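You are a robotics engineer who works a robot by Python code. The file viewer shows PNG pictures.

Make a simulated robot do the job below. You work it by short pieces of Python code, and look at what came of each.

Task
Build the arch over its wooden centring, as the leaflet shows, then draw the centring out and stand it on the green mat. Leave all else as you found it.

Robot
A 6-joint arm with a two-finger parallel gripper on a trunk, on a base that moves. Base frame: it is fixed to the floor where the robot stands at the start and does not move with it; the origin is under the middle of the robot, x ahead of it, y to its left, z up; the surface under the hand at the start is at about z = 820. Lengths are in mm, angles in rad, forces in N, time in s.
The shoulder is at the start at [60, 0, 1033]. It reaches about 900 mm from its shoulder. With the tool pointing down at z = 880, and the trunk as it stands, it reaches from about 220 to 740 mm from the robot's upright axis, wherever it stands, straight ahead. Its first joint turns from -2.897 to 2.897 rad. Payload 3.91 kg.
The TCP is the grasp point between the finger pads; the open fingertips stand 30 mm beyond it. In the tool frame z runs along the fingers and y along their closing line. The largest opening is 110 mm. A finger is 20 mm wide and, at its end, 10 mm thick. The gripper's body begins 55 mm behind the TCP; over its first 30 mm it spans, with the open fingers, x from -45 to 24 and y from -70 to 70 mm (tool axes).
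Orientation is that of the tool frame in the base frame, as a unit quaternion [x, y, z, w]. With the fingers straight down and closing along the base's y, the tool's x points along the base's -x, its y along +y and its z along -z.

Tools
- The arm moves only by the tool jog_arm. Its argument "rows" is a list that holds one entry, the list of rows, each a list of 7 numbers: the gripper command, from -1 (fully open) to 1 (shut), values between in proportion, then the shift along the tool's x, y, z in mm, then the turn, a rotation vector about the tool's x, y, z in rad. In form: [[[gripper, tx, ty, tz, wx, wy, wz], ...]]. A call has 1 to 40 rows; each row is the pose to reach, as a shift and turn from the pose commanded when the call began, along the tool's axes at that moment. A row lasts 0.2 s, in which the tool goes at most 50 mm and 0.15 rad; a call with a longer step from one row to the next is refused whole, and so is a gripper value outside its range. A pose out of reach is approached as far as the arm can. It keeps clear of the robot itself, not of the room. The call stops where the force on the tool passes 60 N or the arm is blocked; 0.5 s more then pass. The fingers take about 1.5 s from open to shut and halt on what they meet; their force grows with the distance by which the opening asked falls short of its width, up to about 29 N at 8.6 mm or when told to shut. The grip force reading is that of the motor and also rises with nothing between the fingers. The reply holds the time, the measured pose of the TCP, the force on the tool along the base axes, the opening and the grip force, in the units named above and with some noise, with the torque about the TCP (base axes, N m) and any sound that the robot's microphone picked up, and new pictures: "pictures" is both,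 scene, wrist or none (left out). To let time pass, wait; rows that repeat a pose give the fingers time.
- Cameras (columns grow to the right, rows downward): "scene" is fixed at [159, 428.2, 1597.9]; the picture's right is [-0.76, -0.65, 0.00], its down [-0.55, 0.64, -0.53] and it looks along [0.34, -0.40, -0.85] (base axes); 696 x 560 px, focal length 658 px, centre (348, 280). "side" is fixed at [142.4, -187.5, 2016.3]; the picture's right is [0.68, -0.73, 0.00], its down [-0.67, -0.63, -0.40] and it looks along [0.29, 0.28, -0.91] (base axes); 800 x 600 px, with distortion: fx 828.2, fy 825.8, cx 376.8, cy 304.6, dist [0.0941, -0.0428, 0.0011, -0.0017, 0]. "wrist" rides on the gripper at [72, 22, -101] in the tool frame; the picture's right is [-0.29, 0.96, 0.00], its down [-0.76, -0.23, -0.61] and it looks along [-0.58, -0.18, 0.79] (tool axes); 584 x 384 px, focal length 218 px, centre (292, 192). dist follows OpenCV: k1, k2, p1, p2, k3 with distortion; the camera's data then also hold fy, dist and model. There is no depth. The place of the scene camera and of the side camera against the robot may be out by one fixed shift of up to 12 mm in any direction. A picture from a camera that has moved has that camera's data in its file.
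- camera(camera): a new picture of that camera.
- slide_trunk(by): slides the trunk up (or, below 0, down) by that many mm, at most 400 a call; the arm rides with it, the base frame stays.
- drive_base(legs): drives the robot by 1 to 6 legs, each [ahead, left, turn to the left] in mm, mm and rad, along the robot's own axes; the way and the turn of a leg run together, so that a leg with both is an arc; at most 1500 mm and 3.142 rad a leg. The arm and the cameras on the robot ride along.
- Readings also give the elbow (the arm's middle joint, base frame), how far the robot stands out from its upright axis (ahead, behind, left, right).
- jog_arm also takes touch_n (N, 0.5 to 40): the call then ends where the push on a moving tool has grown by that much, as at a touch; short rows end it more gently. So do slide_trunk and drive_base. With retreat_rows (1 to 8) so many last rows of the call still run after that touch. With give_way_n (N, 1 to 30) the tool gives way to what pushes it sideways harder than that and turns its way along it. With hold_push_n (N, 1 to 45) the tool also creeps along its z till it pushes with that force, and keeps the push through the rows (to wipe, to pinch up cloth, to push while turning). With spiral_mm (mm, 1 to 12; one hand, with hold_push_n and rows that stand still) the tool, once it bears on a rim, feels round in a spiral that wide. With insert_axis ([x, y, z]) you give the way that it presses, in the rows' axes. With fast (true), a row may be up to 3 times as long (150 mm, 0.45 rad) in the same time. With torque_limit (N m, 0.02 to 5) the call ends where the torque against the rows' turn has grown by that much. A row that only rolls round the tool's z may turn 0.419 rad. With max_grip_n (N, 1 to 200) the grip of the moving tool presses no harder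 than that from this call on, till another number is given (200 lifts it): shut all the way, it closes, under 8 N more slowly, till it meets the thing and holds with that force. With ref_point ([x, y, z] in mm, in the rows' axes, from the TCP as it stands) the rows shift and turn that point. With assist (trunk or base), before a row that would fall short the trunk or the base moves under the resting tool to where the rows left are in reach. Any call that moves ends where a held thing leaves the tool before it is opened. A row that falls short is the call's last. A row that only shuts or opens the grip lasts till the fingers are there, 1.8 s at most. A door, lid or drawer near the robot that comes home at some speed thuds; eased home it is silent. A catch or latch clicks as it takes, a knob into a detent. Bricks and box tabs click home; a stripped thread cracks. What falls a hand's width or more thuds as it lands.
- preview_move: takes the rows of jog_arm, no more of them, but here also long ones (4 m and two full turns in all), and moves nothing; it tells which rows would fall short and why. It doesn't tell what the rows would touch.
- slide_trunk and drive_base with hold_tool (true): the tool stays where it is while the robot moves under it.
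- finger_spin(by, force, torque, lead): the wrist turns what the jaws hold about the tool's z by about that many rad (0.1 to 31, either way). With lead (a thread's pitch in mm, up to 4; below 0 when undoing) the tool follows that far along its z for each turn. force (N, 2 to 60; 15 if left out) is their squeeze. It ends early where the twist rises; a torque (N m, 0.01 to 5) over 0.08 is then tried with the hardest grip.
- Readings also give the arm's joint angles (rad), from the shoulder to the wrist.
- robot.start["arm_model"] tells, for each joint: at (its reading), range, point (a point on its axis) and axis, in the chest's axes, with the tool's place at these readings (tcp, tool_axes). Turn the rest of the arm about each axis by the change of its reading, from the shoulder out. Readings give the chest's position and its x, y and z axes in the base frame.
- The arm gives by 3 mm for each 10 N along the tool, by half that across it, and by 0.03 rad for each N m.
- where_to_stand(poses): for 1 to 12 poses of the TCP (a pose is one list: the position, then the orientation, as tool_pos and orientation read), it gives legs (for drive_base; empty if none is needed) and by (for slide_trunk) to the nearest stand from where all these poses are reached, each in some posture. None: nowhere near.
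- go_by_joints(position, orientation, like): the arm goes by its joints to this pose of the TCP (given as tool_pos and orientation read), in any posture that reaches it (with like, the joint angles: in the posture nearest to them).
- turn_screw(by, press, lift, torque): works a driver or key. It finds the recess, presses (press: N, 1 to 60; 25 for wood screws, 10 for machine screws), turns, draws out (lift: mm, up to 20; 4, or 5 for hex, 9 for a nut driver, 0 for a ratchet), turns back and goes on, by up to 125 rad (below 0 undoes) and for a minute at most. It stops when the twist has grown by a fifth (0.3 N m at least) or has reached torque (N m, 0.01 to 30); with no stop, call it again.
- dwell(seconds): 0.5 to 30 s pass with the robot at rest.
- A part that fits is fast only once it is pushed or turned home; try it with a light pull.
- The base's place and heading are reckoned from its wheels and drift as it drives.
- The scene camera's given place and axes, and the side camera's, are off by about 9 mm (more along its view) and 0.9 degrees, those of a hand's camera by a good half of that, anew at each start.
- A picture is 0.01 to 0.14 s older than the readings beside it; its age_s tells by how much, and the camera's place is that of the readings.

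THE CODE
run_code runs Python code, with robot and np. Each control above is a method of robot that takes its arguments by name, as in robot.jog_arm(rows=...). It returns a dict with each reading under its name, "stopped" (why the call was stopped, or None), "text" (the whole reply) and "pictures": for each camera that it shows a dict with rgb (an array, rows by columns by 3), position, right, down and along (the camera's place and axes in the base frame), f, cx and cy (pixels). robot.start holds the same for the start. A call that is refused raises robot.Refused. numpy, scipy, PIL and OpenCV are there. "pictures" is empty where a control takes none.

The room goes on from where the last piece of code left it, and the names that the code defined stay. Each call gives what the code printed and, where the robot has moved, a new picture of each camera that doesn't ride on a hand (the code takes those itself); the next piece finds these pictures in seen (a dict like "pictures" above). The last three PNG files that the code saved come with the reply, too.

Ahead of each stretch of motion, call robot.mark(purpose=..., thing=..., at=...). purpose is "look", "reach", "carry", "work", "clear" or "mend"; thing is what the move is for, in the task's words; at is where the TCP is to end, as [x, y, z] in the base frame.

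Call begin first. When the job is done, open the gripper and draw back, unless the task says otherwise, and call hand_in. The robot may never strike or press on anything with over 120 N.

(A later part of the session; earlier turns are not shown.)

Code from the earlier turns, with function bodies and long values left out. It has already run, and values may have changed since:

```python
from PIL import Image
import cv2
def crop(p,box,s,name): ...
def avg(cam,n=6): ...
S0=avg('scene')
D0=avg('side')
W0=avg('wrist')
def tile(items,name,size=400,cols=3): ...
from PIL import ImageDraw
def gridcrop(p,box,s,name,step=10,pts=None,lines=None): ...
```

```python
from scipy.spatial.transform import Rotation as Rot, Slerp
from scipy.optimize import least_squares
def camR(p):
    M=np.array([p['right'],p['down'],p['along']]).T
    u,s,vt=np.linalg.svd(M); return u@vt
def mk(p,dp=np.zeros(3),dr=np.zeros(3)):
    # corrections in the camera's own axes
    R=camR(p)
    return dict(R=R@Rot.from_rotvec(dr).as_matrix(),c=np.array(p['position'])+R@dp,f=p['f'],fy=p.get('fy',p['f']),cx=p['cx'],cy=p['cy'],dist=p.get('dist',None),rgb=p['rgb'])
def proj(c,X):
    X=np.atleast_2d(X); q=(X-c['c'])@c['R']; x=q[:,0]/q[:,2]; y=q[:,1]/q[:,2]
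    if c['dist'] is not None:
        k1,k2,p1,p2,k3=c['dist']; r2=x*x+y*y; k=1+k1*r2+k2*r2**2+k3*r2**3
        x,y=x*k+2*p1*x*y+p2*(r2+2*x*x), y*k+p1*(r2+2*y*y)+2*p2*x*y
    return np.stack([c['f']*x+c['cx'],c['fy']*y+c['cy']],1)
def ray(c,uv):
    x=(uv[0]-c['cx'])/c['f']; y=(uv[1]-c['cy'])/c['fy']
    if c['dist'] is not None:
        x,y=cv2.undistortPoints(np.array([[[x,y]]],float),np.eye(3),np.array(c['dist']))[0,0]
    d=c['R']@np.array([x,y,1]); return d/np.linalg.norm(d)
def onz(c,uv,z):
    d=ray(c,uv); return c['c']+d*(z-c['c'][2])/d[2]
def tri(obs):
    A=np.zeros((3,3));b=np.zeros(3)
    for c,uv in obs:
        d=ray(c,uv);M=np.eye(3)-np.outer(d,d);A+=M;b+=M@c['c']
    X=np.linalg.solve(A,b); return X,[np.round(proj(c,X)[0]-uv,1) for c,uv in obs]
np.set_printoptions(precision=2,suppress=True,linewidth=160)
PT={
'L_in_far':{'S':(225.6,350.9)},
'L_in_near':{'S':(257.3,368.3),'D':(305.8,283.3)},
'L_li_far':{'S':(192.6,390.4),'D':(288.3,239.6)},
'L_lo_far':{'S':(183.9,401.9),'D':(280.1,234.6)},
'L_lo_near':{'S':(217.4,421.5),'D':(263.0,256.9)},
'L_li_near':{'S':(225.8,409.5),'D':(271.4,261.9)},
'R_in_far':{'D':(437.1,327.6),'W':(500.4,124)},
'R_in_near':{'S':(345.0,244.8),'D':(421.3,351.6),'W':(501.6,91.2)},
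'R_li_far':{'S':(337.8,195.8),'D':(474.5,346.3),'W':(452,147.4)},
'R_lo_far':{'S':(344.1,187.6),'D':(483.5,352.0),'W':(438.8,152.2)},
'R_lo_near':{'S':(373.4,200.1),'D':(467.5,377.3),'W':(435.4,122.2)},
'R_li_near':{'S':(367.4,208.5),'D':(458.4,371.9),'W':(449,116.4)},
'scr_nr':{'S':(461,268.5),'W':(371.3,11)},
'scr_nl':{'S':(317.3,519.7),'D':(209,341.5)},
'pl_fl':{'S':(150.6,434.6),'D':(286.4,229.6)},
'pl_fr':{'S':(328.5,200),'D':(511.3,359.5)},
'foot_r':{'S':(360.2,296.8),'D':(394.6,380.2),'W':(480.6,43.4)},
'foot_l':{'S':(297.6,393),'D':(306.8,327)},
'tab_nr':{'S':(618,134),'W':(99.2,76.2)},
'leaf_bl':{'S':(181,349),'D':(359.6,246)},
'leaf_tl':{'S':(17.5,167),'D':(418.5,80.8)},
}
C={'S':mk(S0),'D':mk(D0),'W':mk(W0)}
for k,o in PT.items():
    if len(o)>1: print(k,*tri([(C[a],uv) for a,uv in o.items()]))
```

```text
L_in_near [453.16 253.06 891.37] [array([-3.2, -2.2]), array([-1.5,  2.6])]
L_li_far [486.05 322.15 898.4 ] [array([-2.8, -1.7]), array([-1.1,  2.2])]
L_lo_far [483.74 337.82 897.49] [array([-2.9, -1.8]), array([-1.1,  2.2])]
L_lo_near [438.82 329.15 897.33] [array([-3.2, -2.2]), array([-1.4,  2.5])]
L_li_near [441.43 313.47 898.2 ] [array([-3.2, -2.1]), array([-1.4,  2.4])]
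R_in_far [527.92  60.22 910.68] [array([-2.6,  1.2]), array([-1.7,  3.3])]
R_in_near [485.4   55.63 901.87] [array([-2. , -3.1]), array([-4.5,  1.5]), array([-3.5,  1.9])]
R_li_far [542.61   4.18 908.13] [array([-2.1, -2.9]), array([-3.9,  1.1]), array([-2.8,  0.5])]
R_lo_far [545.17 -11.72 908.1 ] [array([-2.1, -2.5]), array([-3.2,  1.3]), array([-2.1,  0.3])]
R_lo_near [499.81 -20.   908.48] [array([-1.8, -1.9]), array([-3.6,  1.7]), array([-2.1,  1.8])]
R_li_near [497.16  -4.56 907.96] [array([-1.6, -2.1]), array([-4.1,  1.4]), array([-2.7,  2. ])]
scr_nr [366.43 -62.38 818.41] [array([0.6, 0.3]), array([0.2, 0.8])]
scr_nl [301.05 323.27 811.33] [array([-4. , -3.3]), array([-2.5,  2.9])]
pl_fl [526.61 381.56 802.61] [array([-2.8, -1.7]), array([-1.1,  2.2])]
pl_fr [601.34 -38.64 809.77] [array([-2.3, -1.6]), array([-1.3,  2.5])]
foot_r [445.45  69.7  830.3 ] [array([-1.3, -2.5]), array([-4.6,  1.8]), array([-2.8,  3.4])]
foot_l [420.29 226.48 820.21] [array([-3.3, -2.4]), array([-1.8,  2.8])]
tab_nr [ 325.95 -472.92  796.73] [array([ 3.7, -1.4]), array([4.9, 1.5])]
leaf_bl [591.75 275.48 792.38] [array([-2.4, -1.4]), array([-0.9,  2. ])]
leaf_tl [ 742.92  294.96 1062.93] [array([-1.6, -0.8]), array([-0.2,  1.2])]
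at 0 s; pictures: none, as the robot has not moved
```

```python
def T(o,s,off=(0,0)): return lambda x,y:(o[0]+(x-off[0])/s,o[1]+(y-off[1])/s)
# stone corners: name = (b/t)(i/o)(+/-) ; local: r outward, d = z x r
def stone_local(w,t,al,dep):
    R=w/2/np.sin(al/2)
    P={'bi':(0,0),'bo':(t,0),'ti':(R*np.cos(al)-R,R*np.sin(al)),'to':((R+t)*np.cos(al)-R,(R+t)*np.sin(al))}
    return {k+s:np.array([v[0],sg*dep/2,v[1]]) for k,v in P.items() for s,sg in (('+',1),('-',-1))}
def key_local(w,t,al,dep):
    P={'bi':(-w/2,0),'bo':(w/2,0),'ti':(-w/2-t*np.sin(al/2),t*np.cos(al/2)),'to':(w/2+t*np.sin(al/2),t*np.cos(al/2))}
    return {k+s:np.array([v[0],sg*dep/2,v[1]]) for k,v in P.items() for s,sg in (('+',1),('-',-1))}
def Rz(a): return Rot.from_rotvec([0,0,a]).as_matrix()
OB={}
f=T((78,324),4); g=T((293,168),5)
OB['rA']=[('S','ti+',f(157,64)),('S','to+',f(260,116)),('S','to-',f(155,227)),('S','ti-',f(51,173)),('S','bo+',f(348,236)),('S','bo-',f(251,344)),
 ('D','ti-',g(213,66)),('D','ti+',g(321,139)),('D','to+',g(212,213)),('D','to-',g(104,139)),('D','bo-',g(90,276)),('D','bo+',g(194,349))]
f=T((92,466),4,(400,0)); g=T((181,189),5,(400,0))
OB['rB']=[('S','ti+',f(465,128)),('S','to+',f(641,89)),('S','to-',f(624,263)),('S','ti-',f(443,297)),('S','bo+',f(753,153)),('S','bo-',f(741,314)),
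 ('D','ti-',g(535,77)),('D','ti+',g(674,78)),('D','to+',g(650,186)),('D','to-',g(505,184)),('D','bo-',g(543,331)),('D','bo+',g(682,329))]
f=T((-30,328),4,(800,0)); g=T((288,82),5,(800,0))
OB['K']=[('D','to-',g(967,46)),('D','ti-',g(1131,184)),('D','ti+',g(1032,264)),('D','to+',g(869,123)),('D','bi+',g(1013,365)),('D','bo+',g(925,290)),
 ('S','ti-',f(928,33)),('S','ti+',f(1010,124)),('S','bi+',f(1061,263))]
f=T((348,67),4,(0,400)); h=T((90,50),5)
OB['cA']=[('S','to+',f(140,537)),('S','to-',f(239,502)),('S','ti-',f(286,602)),('S','ti+',f(186,638)),('S','bo+',f(117,630)),('S','bi+',f(168,700)),('S','bi-',f(263,667)),
 ('W','ti-',h(977,684)),('W','ti+',h(1104,689)),('W','to+',h(1090,809)),('W','to-',h(970,800)),('W','bi-',h(985,641)),('W','bi+',h(1097,650))]
f=T((417,148),4,(400,400)); g=T((473,460),5,(400,400))
OB['cB']=[('S','to-',f(563,497)),('S','ti-',f(659,510)),('S','ti+',f(703,602)),('S','to+',f(608,590)),('S','bo-',f(503,618)),('S','bo+',f(546,705)),('S','bi+',f(660,682)),
 ('W','ti+',h(1005,92)),('W','to+',h(1153,157)),('W','to-',h(1097,329)),('W','ti-',h(957,262)),('W','bi+',h(1038,79)),('W','bo+',h(1180,133)),('D','ti-',g(706,645)),('D','ti+',g(547,682))]
f=T((498,75),4,(800,400))
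OB['rC']=[('S','to-',f(1006,484)),('S','ti-',f(1114,587)),('S','ti+',f(1066,657)),('S','to+',f(958,554)),('S','bo+',f(884,659)),('S','bi+',f(1018,721)),
 ('W','ti-',h(275,287)),('W','ti+',h(398,221)),('W','to+',h(488,428)),('W','to-',h(369,481)),('W','bi+',h(481,219)),('W','bo+',h(592,385))]
g=T((651,273),5,(0,400))
OB['rD']=[('D','to+',g(201,465)),('D','to-',g(337,543)),('D','ti-',g(220,712)),('D','ti+',g(86,632)),('D','bi+',g(57,660)),('D','bi-',g(186,741))]
P={}
for k in 'SDW':
    for i in range(6): P[f'{k}{i}']=0.
P.update(ax=490,ay=155,ayaw=0.18,zt=900,Ri=100,li=160,lo=176,lh=8,pd=46,ztab=815,zp=825,plu=215,plvf=60,plvn=-190,scu=200,scvf=45,scvn=-175)
for n,o in OB.items():
    pts={k:onz(C[c],uv,815+(0 if k[0]=='b' else 45 if k[1]=='i' else 60)) for c,k,uv in o}
    d=pts['to+']-pts['ti+']; m=(pts['ti+']+pts['ti-'])/2
    P[n+'x'],P[n+'y'],P[n+'a']=m[0],m[1],np.arctan2(d[1],d[0])
    P[n+'w'],P[n+'t'],P[n+'al'],P[n+'d']=45,50,np.pi/7,45
def aw(P,q):  # arch frame (v far, u left, z from pier top) -> world
    return np.array([P['ax'],P['ay'],P['zt']])+np.asarray(q,float)@Rz(P['ayaw']).T
def archpts(P):
    o={}
    for s,sg in (('L',1),('R',-1)):
        for n,sv in (('far',1),('near',-1)):
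            o[f'{s}_in_{n}']=aw(P,[sv*P['pd']/2,sg*P['Ri'],0]);o[f'{s}_li_{n}']=aw(P,[sv*P['pd']/2,sg*P['li'],P['lh']]);o[f'{s}_lo_{n}']=aw(P,[sv*P['pd']/2,sg*P['lo'],P['lh']])
    z=P['zp']-P['zt']
    for s,sg in (('l',1),('r',-1)):
        o['pl_f'+s]=aw(P,[P['plvf'],sg*P['plu'],z]);o['pl_n'+s]=aw(P,[P['plvn'],sg*P['plu'],z])
        o['scr_f'+s]=aw(P,[P['scvf'],sg*P['scu'],z+0.5]);o['scr_n'+s]=aw(P,[P['scvn'],sg*P['scu'],z+0.5])
    return o
PT['scr_fl']={'S':(167.4,429.9)};PT['scr_fr']={'D':(498.4,361.6)};PT['pl_nl']={'S':(323,539),'D':(196,344.5)};PT['pl_nr']={'S':(474,265.5),'W':(356.5,4.5)}
free=['foot_r','foot_l','leaf_bl','leaf_tl','tab_nr']
for k in free:
    X=tri([(C[a],uv) for a,uv in PT[k].items()])[0]
    for i in range(3): P[k+str(i)]=X[i]
PIC={'S':S0,'D':D0,'W':W0}
def cam(P,k,p): return mk(p,np.array([P[f'{k}{i}'] for i in range(3)]),np.array([P[f'{k}{i}'] for i in range(3,6)]))
def res(x,keys):
    Q=dict(P);Q.update(zip(keys,x)); c={k:cam(Q,k,PIC[k]) for k in PIC}; r=[]
    A=archpts(Q)
    for k in free: A[k]=np.array([Q[k+str(i)] for i in range(3)])
    for k,o in PT.items():
        for a,uv in o.items(): r+=list((proj(c[a],A[k])[0]-uv)/0.4)
    for n,o in OB.items():
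        L=(key_local if n=='K' else stone_local)(Q[n+'w'],Q[n+'t'],Q[n+'al'],Q[n+'d'])
        for a,k,uv in o:
            X=Rz(Q[n+'a'])@L[k]+[Q[n+'x'],Q[n+'y'],Q['ztab']]; r+=list((proj(c[a],X)[0]-uv)/0.4)
    for k,sp,sr in (('S',8,0.01),('D',8,0.01),('W',3,0.006)):
        r+=[Q[f'{k}{i}']/(sp if i<3 else sr) for i in range(6)]
    r.append((Q['tab_nr2']-Q['ztab'])/0.5); r.append((Q['ztab']-820)/5)
    return np.array(r)
keys=list(P)
so=least_squares(res,[P[k] for k in keys],args=(keys,),loss='soft_l1',x_scale='jac')
P.update(zip(keys,so.x)); sd=np.sqrt(np.diag(np.linalg.pinv(so.jac.T@so.jac)))
print(np.std(so.fun),np.abs(so.fun).max())
print('; '.join(f'{k} {P[k]:.3f}±{s:.3f}' for k,s in zip(keys,sd)))
```

```text
0.6504637579369968 2.9886856380628046
S0 2.177±4.376; S1 -0.461±3.585; S2 3.839±5.292; S3 0.012±0.002; S4 0.006±0.003; S5 0.002±0.004; D0 -0.914±4.339; D1 8.275±4.294; D2 -4.482±6.715; D3 0.001±0.003; D4 -0.004±0.003; D5 -0.000±0.005; W0 1.294±3.090; W1 0.637±2.708; W2 -0.016±2.551; W3 0.001±0.003; W4 -0.004±0.004; W5 -0.003±0.004; ax 481.154±3.490; ay 151.351±3.739; ayaw 0.185±0.005; zt 913.838±3.176; Ri 99.708±0.780; li 159.785±1.190; lo 175.299±1.299; lh 7.862±0.564; pd 44.467±0.418; ztab 819.471±3.580; zp 834.284±3.513; plu 208.246±1.545; plvf 68.610±0.780; plvn -169.215±1.306; scu 193.842±1.438; scvf 54.855±0.727; scvn -154.584±1.185; rAx 612.117±4.438; rAy 338.438±4.752; rAa -3.043±0.007; rAw 43.389±1.319; rAt 59.015±0.940; rAal 0.438±0.012; rAd 44.204±0.500; rBx 455.854±4.297; rBy 456.732±5.222; rBa -2.381±0.007; rBw 44.096±1.276; rBt 59.330±0.807; rBal 0.441±0.011; rBd 44.058±0.459; Kx 691.683±5.034; Ky 447.413±5.471; Ka 1.536±0.009; Kw 43.706±1.229; Kt 76.656±1.002; Kal 0.448±0.014; Kd 44.213±0.664; cAx 589.470±3.846; cAy -226.637±3.630; cAa -0.403±0.011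; cAw 43.546±0.838; cAt 44.548±0.598; cAal 0.442±0.021; cAd 44.855±0.615; cBx 415.887±3.198; cBy -184.400±3.265; cBa 0.973±0.008; cBw 43.892±0.947; cBt 44.897±0.525; cBal 0.449±0.013; cBd 44.833±0.503; rCx 385.164±3.412; rCy -373.991±3.954; rCa 0.109±0.010; rCw 42.115±1.030; rCt 59.040±0.644; rCal 0.442±0.013; rCd 45.371±0.778; rDx 798.239±4.944; rDy -193.881±4.074; rDa 0.122±0.011; rDw 42.866±6.173; rDt 59.601±1.196; rDal 0.436±0.094; rDd 43.781±0.628; foot_r0 438.905±3.332; foot_r1 63.052±3.472; foot_r2 843.411±3.547; foot_l0 409.563±3.556; foot_l1 218.988±3.967; foot_l2 844.498±3.701; leaf_bl0 574.767±4.161; leaf_bl1 265.916±4.366; leaf_bl2 822.173±3.849; leaf_tl0 723.960±4.730; leaf_tl1 286.524±4.698; leaf_tl2 1080.986±2.947; tab_nr0 323.832±3.652; tab_nr1 -462.489±4.501; tab_nr2 819.580±3.616
at 0 s; pictures: none, as the robot has not moved
```

```python
C={k:cam(P,k,PIC[k]) for k in PIC}
def wa(P,X): return (np.asarray(X)-[P['ax'],P['ay'],P['zt']])@Rz(P['ayaw'])
d1=T((250,220),8);d2=T((370,270),8);s1=T((260,170),8);s2=T((140,170),4);s3=T((140,320),8)
for n,a,b in [('f2',d1(603,405),s1(55,1095)),('f3',d1(787,466),s1(200,805)),('f4',d1(1015,598),s1(373,570)),('f5',d2(257,358),s1(515,463)),('f6',d2(390,535),s1(618,468)),('f1',d1(488,418),s3(920,185)),
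  ('b4',d1(1125,435),s1(160,460)),('b5',d2(357,200),s1(308,357)),('b1',d1(608,266),s3(705,70)),
  ('h_tfl',d1(862,748),s2(632,562)),('h_tfr',d1(952,800),s2(668,515)),('h_tnr',d1(838,960),s2(772,565)),('h_tnl',d1(748,905),s2(738,615)),('h_bnl',d1(760,1040),s2(745,708)),
  ('footl',(306.8,327),(297.6,393)),('footr',(394.6,380.2),(360.2,296.8)),('footlf',d1(560,700),s3(1055,470)),('footrf',d2(300,722),s1(620,918))]:
    X,e=tri([(C['D'],a),(C['S'],b)]);q=wa(P,X);print(n,q,'R %.1f ang %.1f'%(np.hypot(q[1],q[2]),np.degrees(np.arctan2(q[2],q[1]))),e)
print('mat',[onz(C['D'],uv,821) for uv in [(121,107),(231,171),(149,265),(35,197)]])
print('table',[onz(C['D'],uv,820) for uv in [(192,18),(0,216),(0,301),(220,443),(375,545),(800,335),(696,600),(800,372)]],onz(C['S'],(415,560),820))
print('leaflet',onz(C['D'],(585,383),820),onz(C['S'],(351,150),820))
print('leg',onz(C['D'],(140,415),0))
for z in (700,750,800,850): print('chest',z,[onz(C['S'],uv,z) for uv in [(495,500),(530,420),(570,365),(615,337)]])
for z in (200,300,400): print('base',z,[onz(C['S'],uv,z) for uv in [(480,430),(525,422)]],[onz(C['D'],uv,z) for uv in [(375,552),(420,590)]])
crop(S0,(396,240,696,560),3,'a.png');crop(D0,(0,350,680,600),2,'b.png')
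```

```text
f2 [-18.43  61.41  78.06] R 99.3 ang 51.8 [array([-0.1,  0.2]), array([-0.3, -0.2])]
f3 [-18.27  22.69  96.87] R 99.5 ang 76.8 [array([-0.1,  0.2]), array([-0.2, -0.2])]
f4 [-17.57 -22.57  95.49] R 98.1 ang 103.3 [array([-0.1,  0.1]), array([-0.1, -0.1])]
f5 [-16.11 -62.03  73.88] R 96.5 ang 130.0 [array([-0.1,  0.2]), array([-0.2, -0.1])]
f6 [-17.16 -91.57  38.38] R 99.3 ang 157.3 [array([ 0.4, -0.7]), array([0.8, 0.5])]
f1 [-17.28  89.57  40.55] R 98.3 ang 24.4 [array([-0. ,  0.1]), array([-0.1, -0.1])]
b4 [ 16.93 -22.48  98.05] R 100.6 ang 102.9 [array([-0.1,  0.1]), array([-0.2, -0.1])]
b5 [ 17.64 -61.4   77.23] R 98.7 ang 128.5 [array([ 0.2, -0.4]), array([0.4, 0.3])]
b1 [19.52 89.   39.39] R 97.3 ang 23.9 [array([-0.2,  0.4]), array([-0.5, -0.3])]
h_tfl [-19.37   9.99  -5.71] R 11.5 ang -29.8 [array([-0.1,  0.2]), array([-0.2, -0.2])]
h_tfr [-19.71  -9.5   -5.58] R 11.0 ang -149.6 [array([-0.3,  0.5]), array([-0.5, -0.4])]
h_tnr [-56.87  -9.44  -4.52] R 10.5 ang -154.4 [array([-0.1,  0.2]), array([-0.3, -0.2])]
h_tnl [-56.59  10.18  -4.95] R 11.3 ang -25.9 [array([-0.2,  0.3]), array([-0.3, -0.2])]
h_bnl [-57.62   9.19 -67.53] R 68.1 ang -82.3 [array([ 0.2, -0.3]), array([0.4, 0.2])]
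footl [-57.9   79.65 -69.32] R 105.6 ang -41.0 [array([-0.1,  0.1]), array([-0.1, -0.1])]
footr [-57.64 -79.   -70.23] R 105.7 ang -138.4 [array([ 0., -0.]), array([0., 0.])]
footlf [-21.03  80.24 -66.64] R 104.3 ang -39.7 [array([-0.1,  0.2]), array([-0.2, -0.1])]
footrf [-22.01 -79.02 -67.39] R 103.9 ang -139.5 [array([-0.2,  0.3]), array([-0.3, -0.2])]
mat [array([488.28, 758.35, 821.  ]), array([529.8 , 524.19, 821.  ]), array([318.85, 488.04, 821.  ]), array([274.14, 718.91, 821.  ])]
table [array([707.2 , 818.78, 820.  ]), array([213.65, 730.96, 820.  ]), array([121.34, 606.59, 820.  ]), array([199.52, 189.21, 820.  ]), array([249.77, -75.36, 820.  ]), array([ 923.13, -330.82,  820.  ]), array([ 495.44, -434.64,  820.  ]), array([ 871.21, -362.71,  820.  ])] [185.91 273.88 820.  ]
leaflet [ 638.8  -143.47  820.  ] [ 634.99 -151.31  820.  ]
leg [156.98 649.52   0.  ]
chest 700 [array([153.63, 121.93, 700.  ]), array([177.16,  -4.28, 700.  ]), array([ 177.11, -117.13,  700.  ]), array([ 148.17, -203.54,  700.  ])]
chest 750 [array([153.93, 138.86, 750.  ]), array([176.15,  19.7 , 750.  ]), array([176.09, -86.84, 750.  ]), array([ 148.77, -168.42,  750.  ])]
chest 800 [array([154.22, 155.79, 800.  ]), array([175.13,  43.68, 800.  ]), array([175.08, -56.55, 800.  ]), array([ 149.37, -133.31,  800.  ])]
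chest 850 [array([154.52, 172.72, 850.  ]), array([174.11,  67.67, 850.  ]), array([174.06, -26.27, 850.  ]), array([149.97, -98.19, 850.  ])]
base 200 [array([ 259.24, -153.05,  200.  ]), array([ 193.37, -232.93,  200.  ])] [array([299.  , -23.99, 200.  ]), array([ 308.36, -142.79,  200.  ])]
base 300 [array([ 252.05, -111.62,  300.  ]), array([ 190.9 , -185.76,  300.  ])] [array([289.97, -33.3 , 300.  ]), array([ 298.81, -145.57,  300.  ])]
base 400 [array([244.86, -70.18, 400.  ]), array([ 188.43, -138.6 ,  400.  ])] [array([280.94, -42.62, 400.  ]), array([ 289.27, -148.35,  400.  ])]
at 0 s; pictures: a.png, b.png
```

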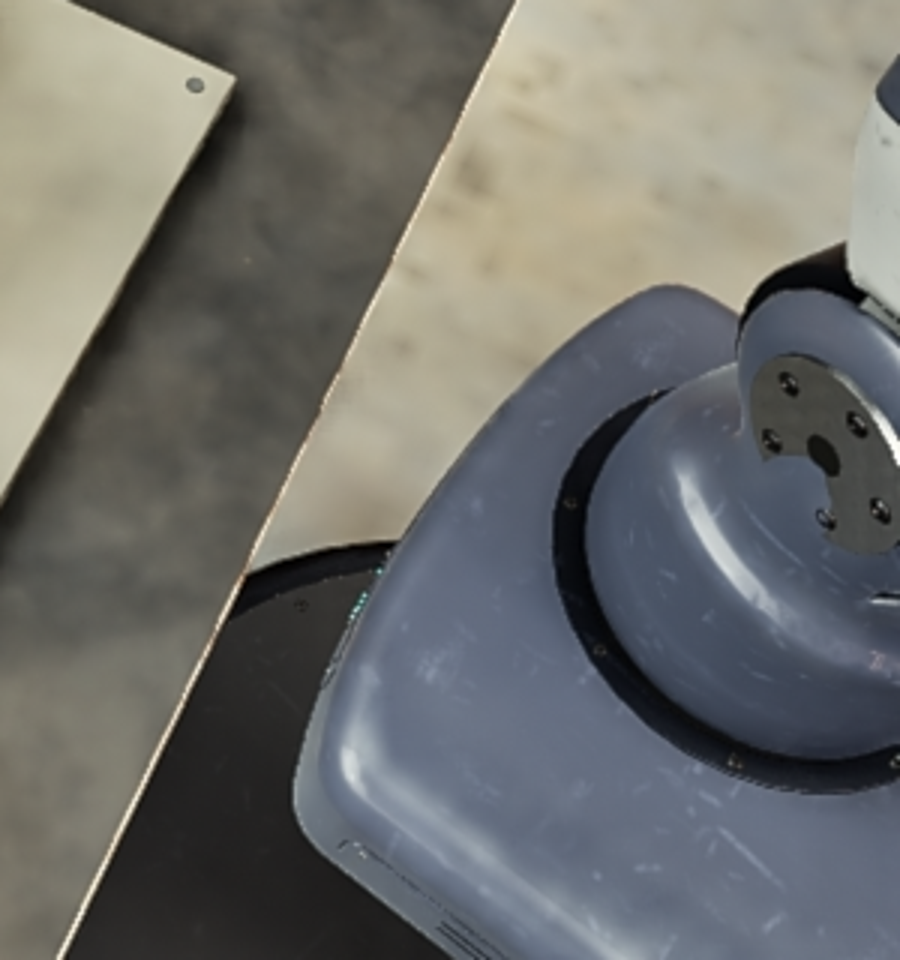

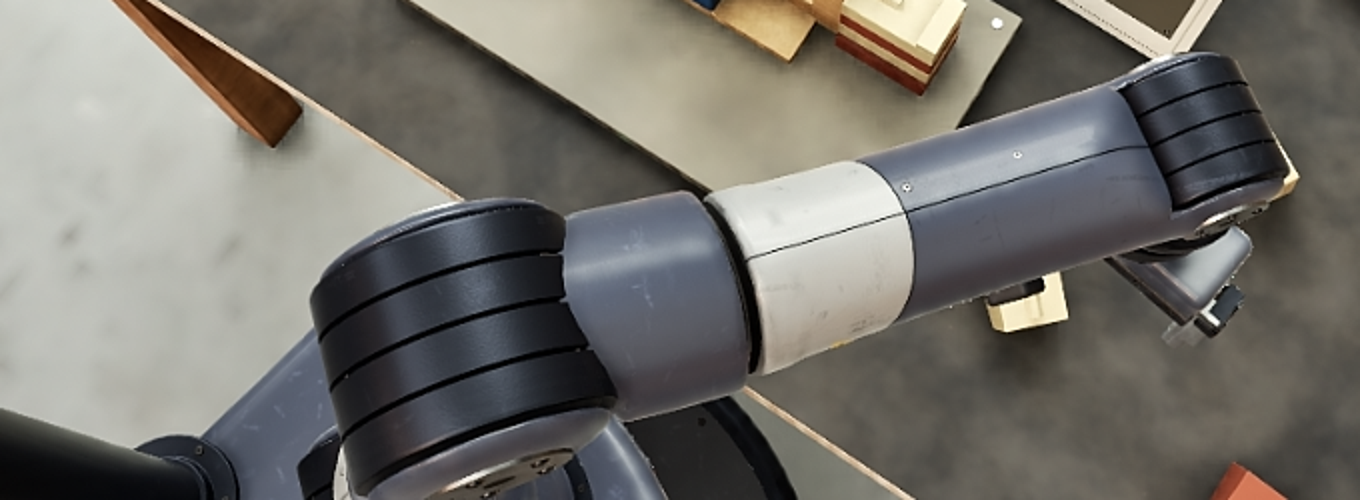

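```python
ps=[robot.camera(camera='wrist') for i in range(6)]
print(ps[0].keys())
print(np.array([p['pictures']['wrist']['position'] for p in ps])); print(np.array([p['pictures']['wrist']['along'] for p in ps])*1000)
def toolR(yaw_out,lean,camside):
    # yaw_out: the stone's outward direction; lean>0: hand leans outward; camside +1: camera on the outer side
    r=np.array([np.cos(yaw_out),np.sin(yaw_out),0]);up=np.array([0,0,1.])
    z=-(up*np.cos(lean)+r*np.sin(lean)); x=camside*(r*np.cos(lean)-up*np.sin(lean))
    return np.array([x,np.cross(z,x),z]).T
def pose7(p,R): return [float(a) for a in p]+[float(a) for a in Rot.from_matrix(R).as_quat()]
for lean in (0,-0.1,-0.2):
    print(lean,robot.where_to_stand(poses=[pose7([822,-191,860],toolR(0.122,lean,-1)),pose7([815,-191,930],toolR(0.122,lean,-1))])['text'])
print(robot.where_to_stand(poses=[pose7([692,447,870],toolR(1.536,0,-1)),pose7([692,447,940],toolR(1.536,0,-1))])['text'])
print('shelf',onz(C['S'],(696,150),0),onz(C['S'],(500,80),0))
print('leaf tr',onz(C['D'],(691,229.5),1081),wa(P,onz(C['D'],(691,229.5),1081)),wa(P,onz(C['S'],(351,150),822)),wa(P,onz(C['W'],(339.5,187),822)),'tl',wa(P,[P['leaf_tl0'],P['leaf_tl1'],P['leaf_tl2']]),wa(P,[P['leaf_bl0'],P['leaf_bl1'],P['leaf_bl2']]),wa(P,onz(C['S'],(75,283),821)))
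print('through hole',wa(P,onz(C['W'],(540,83),844)),wa(P,onz(C['S'],(308.6,265),844)),wa(P,onz(C['D'],(349,292),844)))
for n in OB: print(n,wa(P,[P[n+'x'],P[n+'y'],820]),P[n+'a']-P['ayaw'])
gridcrop(S0,(440,0,640,130),6,'a.png');gridcrop(D0,(470,360,680,540),6,'b.png')
```

```text
dict_keys(['stopped', 'text', 'taken', 'pictures'])
[[ 349.5 -165.4 1186. ]
 [ 349.5 -165.4 1186. ]
 [ 349.5 -165.4 1186. ]
 [ 349.5 -165.4 1186. ]
 [ 349.5 -165.4 1186. ]
 [ 349.5 -165.4 1186. ]]
[[ 581.3 -176.5 -794.3]
 [ 581.3 -176.5 -794.3]
 [ 581.3 -176.5 -794.3]
 [ 581.3 -176.5 -794.3]
 [ 581.3 -176.5 -794.3]
 [ 581.3 -176.5 -794.3]]
0 legs: [[225.0, 0.0, 0.0]]
by: 100.0
-0.1 legs: [[225.0, 0.0, 0.0]]
by: 100.0
-0.2 legs: [[225.0, 0.0, 0.0]]
by: 100.0
legs: [[225.0, 75.0, 0.0]]
by: 100.0
shelf [  267.72 -1502.15     0.  ] [  951.53 -1370.31     0.  ]
leaf tr [ 784.51 -125.3  1081.  ] [ 247.31 -327.71  167.16] [  94.63 -324.09  -91.84] [  92.59 -323.    -91.84] tl [263.52  88.22 167.15] [113.08  95.4  -91.67] [304.64  85.97 -92.84]
through hole [ 33.11  -4.7  -69.84] [ 28.92 -88.4  -69.84] [ 26.55  58.08 -69.84]
rA [163.13 159.82 -93.84] -3.2281016363530197
rB [ 31.29 304.83 -93.84] -2.5655522612895014
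K [261.38 252.3  -93.84] 1.350998340718398
cA [  36.96 -391.46  -93.84] -0.5876770712516473
cB [-125.89 -318.02  -93.84] 0.7881553915828025
rC [-190.95 -498.73  -93.84] -0.07622016448547492
rD [ 248.2  -397.65  -93.84] -0.06318601589894342
at 0 s; pictures: scene, side, a.png, b.png
```

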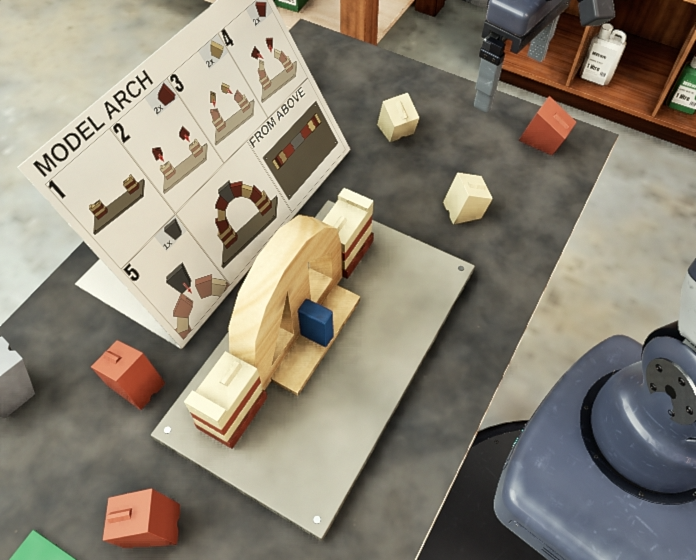

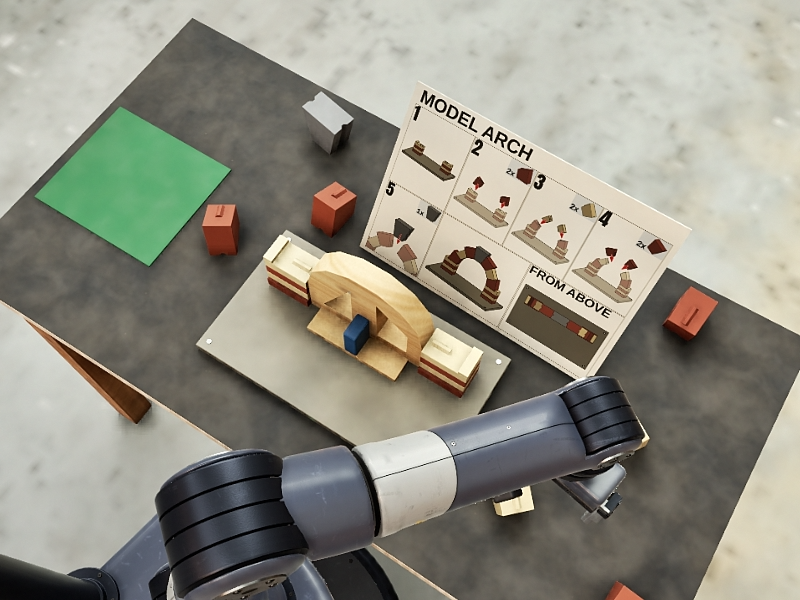

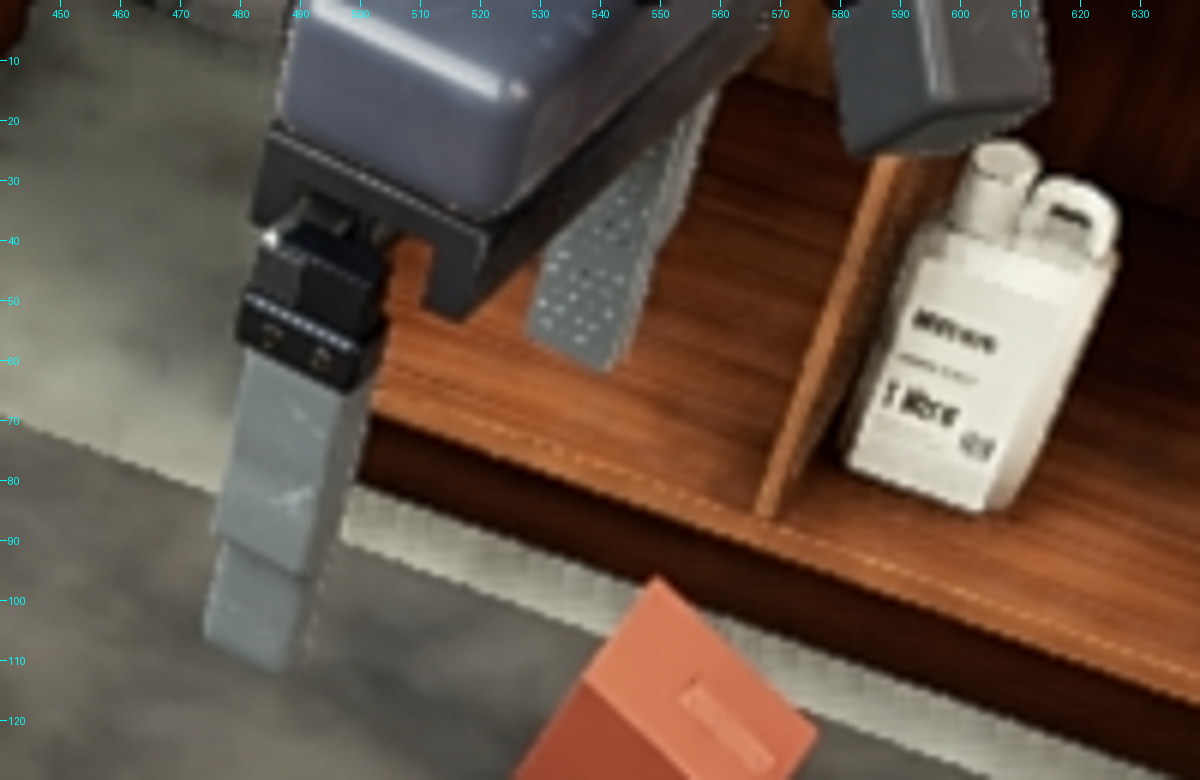

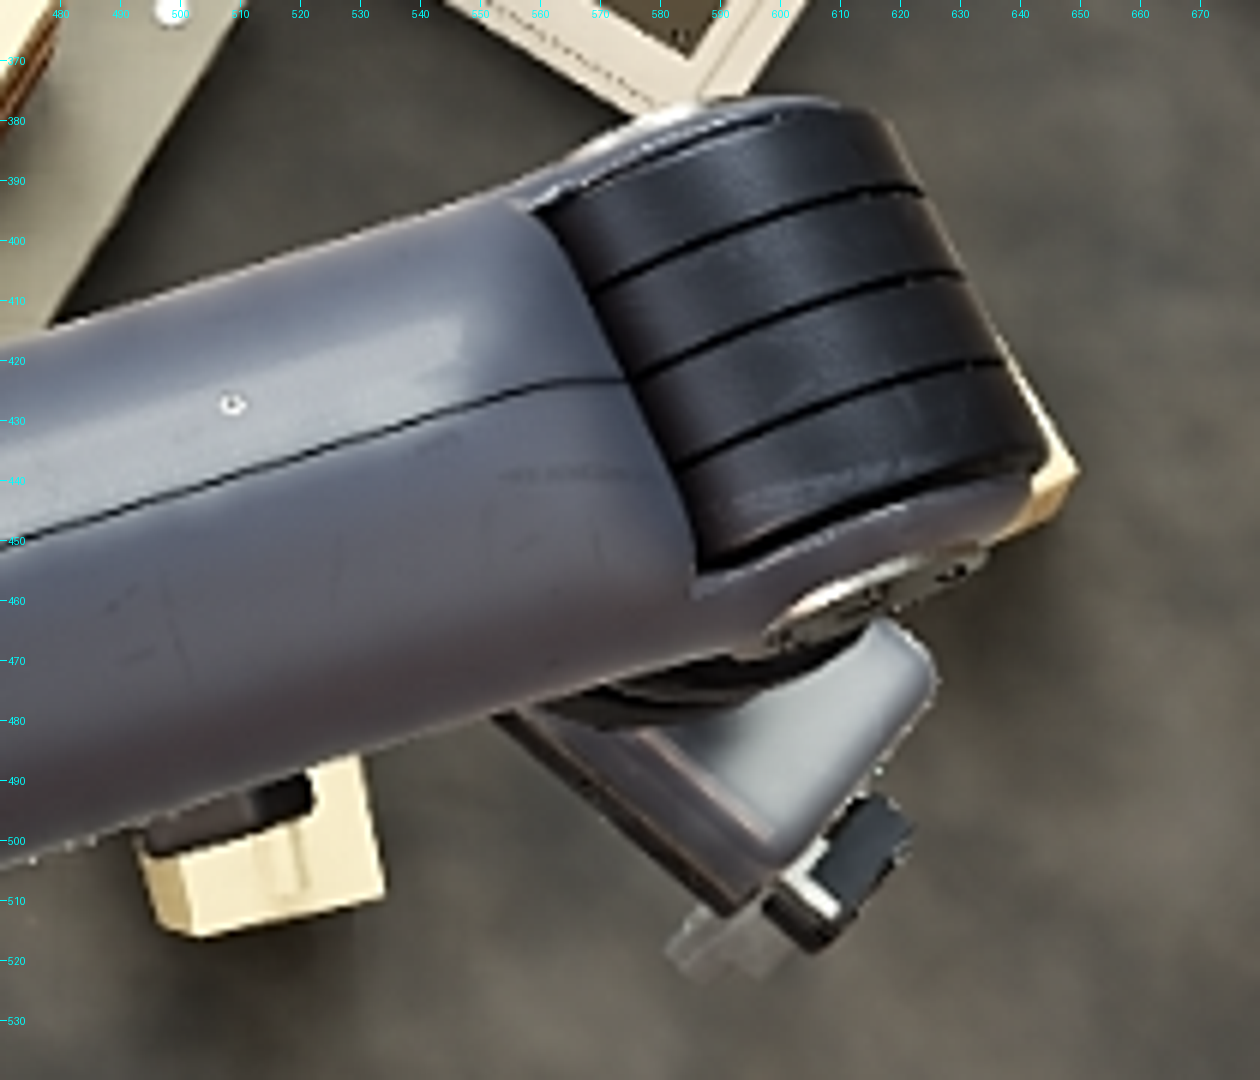

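```python
from scipy.interpolate import CubicSpline, BSpline
LOG=[]
cur={'p':np.array([421.3,-187.4,1084.5]),'R':Rot.from_quat([0,1,0,0]).as_matrix(),'g':-1.0}
def gcmd(mm): return float(np.clip(1-2*mm/110,-1,1))
def dense(wps,blend=40):
    # polyline with rounded corners in position and orientation; wps: (p,R[,blend])
    ps=[np.array(w[0],float) for w in wps]; n=len(ps)
    sl=Slerp(np.arange(n),Rot.from_matrix([w[1] for w in wps]))
    L=[max(np.linalg.norm(ps[i+1]-ps[i]),1e-6) for i in range(n-1)]
    lin=lambda s:ps[min(int(s),n-2)]+(s-min(int(s),n-2))*(ps[min(int(s),n-2)+1]-ps[min(int(s),n-2)])
    out=[];s0=0
    for i in range(1,n):
        if i<n-1:
            b=wps[i][2] if len(wps[i])>2 else blend
            a=min(b/L[i-1],0.5);c=min(b/L[i],0.5)
        else: a=c=0
        for s in np.linspace(s0,i-a,60): out.append((lin(s),s))
        if i<n-1:
            for t in np.linspace(0,1,60):
                w=[(1-t)**2,2*t*(1-t),t*t]; out.append((w[0]*lin(i-a)+w[1]*ps[i]+w[2]*lin(i+c),w[0]*(i-a)+w[1]*i+w[2]*(i+c)))
        s0=i+c
    return np.array([o[0] for o in out]),np.clip(np.array([o[1] for o in out]),0,n-1),sl
def plan(wps,v=42,w=0.125,acc=14,blend=40,start=None):
    st=start or (cur['p'],cur['R'])
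    X,s,sl=dense([st]+list(wps),blend); Rs=sl(s)
    dl=np.maximum(np.linalg.norm(np.diff(X,axis=0),axis=1),(Rs[:-1].inv()*Rs[1:]).magnitude()*v/w)+1e-9
    l=np.r_[0,np.cumsum(dl)];Lt=l[-1]
    ta=min(v/acc,np.sqrt(Lt/acc));vm=acc*ta;Tt=Lt/vm+ta;N=max(1,int(np.ceil(Tt)))
    t=np.arange(1,N+1)*Tt/N
    d=np.where(t<ta,acc*t*t/2,np.where(t>Tt-ta,Lt-acc*(Tt-t)**2/2,vm*(t-ta/2)))
    return [(np.array([np.interp(a,l,X[:,i]) for i in range(3)]),sl(np.interp(a,l,s)).as_matrix()) for a in d]
def torows(path,g=None,gfrac=(0,1)):
    rows=[];N=len(path)
    for i,(p,R) in enumerate(path):
        gg=cur['g'] if g is None else (g if (i+1)/N>gfrac[0] else cur['g'])
        rows.append([float(gg)]+[float(a) for a in cur['R'].T@(p-cur['p'])]+[float(a) for a in Rot.from_matrix(cur['R'].T@R).as_rotvec()])
    return rows
def show(r): print({k:r.get(k) for k in ['stopped','clock','tool_pos','orientation','wrist_force','moment','finger_gap','finger_force','joint angles','chest position']})
def run(path,g=None,gfrac=(0,1),extra=(),**kw):
    rows=torows(path,g,gfrac)
    for gg in extra: rows.append([float(gg)]+rows[-1][1:])
    r=robot.jog_arm(rows=[rows],**kw);LOG.append(r);show(r)
    cur['g']=rows[-1][0]
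    if r['stopped'] is None: cur['p'],cur['R']=path[-1]
    else:
        print(r['text']);cur['p']=np.array(r['tool_pos']);cur['R']=Rot.from_quat(r['orientation']).as_matrix()
    return r
def stoneT(P,n): return np.array([P[n+'x'],P[n+'y'],P['ztab']]),Rz(P[n+'a'])
o,R=stoneT(P,'rC'); gp=o+R@[29,0,39]; gR=toolR(P['rCa'],0,-1)
path=plan([(gp+[0,20,135],gR),(gp+[0,0,85],gR)],blend=60)
print(len(path),robot.preview_move(rows=[torows(path,gcmd(76))])['text'])
robot.mark(purpose='reach',thing='red stone for the left pier',at=[float(a) for a in gp])
r=run(path,gcmd(76),pictures='wrist');print(r['text'])
W1=avg('wrist',4);S1=avg('scene',4);D1=avg('side',4)
print(cur['p'],r['pictures']['wrist']['position'],W1['position'],cur['R'].T@(W1['position']-cur['p']),S1['position'],D1['position'])
print(cur['R'].T@camR(W1)*1000);print(Rot.from_quat([0,1,0,0]).as_matrix().T@camR(W0)*1000)
crop(W1,(0,0,584,384),2,'c.png')
```

```text
9 every row is in reach
{'stopped': None, 'clock': 2.4, 'tool_pos': [413.6, -372.3, 941.9], 'orientation': [-0.055, 0.998, 0.0, -0.002], 'wrist_force': [1.2, -0.2, 0.6], 'moment': [0.01, 0.0, -0.03], 'finger_gap': 75.9, 'finger_force': 0.1, 'joint angles': [0.81, 0.74, 0.0, 1.281, -0.002, 1.121, -0.916], 'chest position': [1.1, 0.0, 1032.6]}
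clock: 2.4
tool_pos: [413.6, -372.3, 941.9]
orientation: [-0.055, 0.998, 0.0, -0.002]
wrist_force: [1.2, -0.2, 0.6]
moment: [0.01, 0.0, -0.03]
finger_gap: 75.9
finger_force: 0.1
joint angles: [0.81, 0.74, 0.0, 1.281, -0.002, 1.121, -0.916]
elbow: [214.9, -160.9, 1323.2]
joints allow a turn about the tool's z of: [3.84, -2.094]
trunk travel left (down, up): [-473.0, 117.0]
robot x, y, heading: [0.9, -1.4, -0.004]
stands out: [470.0, 296.0, 296.0, 430.0]
chest position: [1.1, 0.0, 1032.6]
chest axes: [[1.0, 0.0, -0.0006], [0.0, 1.0, 0.0004], [0.0006, -0.0004, 1.0]]
[ 413.99 -370.84  943.47] [ 339.4 -358.1 1044.7] [ 339.4 -358.1 1044.7] [  72.77   20.76 -101.23] [ 159.   428.2 1597.9] [ 142.4 -187.5 2016.3]
[[-290.63 -761.35 -579.56]
 [ 956.83 -229.69 -178.08]
 [   2.46 -606.29  795.24]]
[[-290.88 -759.92 -581.3 ]
 [ 956.76 -231.19 -176.53]
 [  -0.24 -607.51  794.31]]
at 2 s; pictures: scene, side, c.png
```

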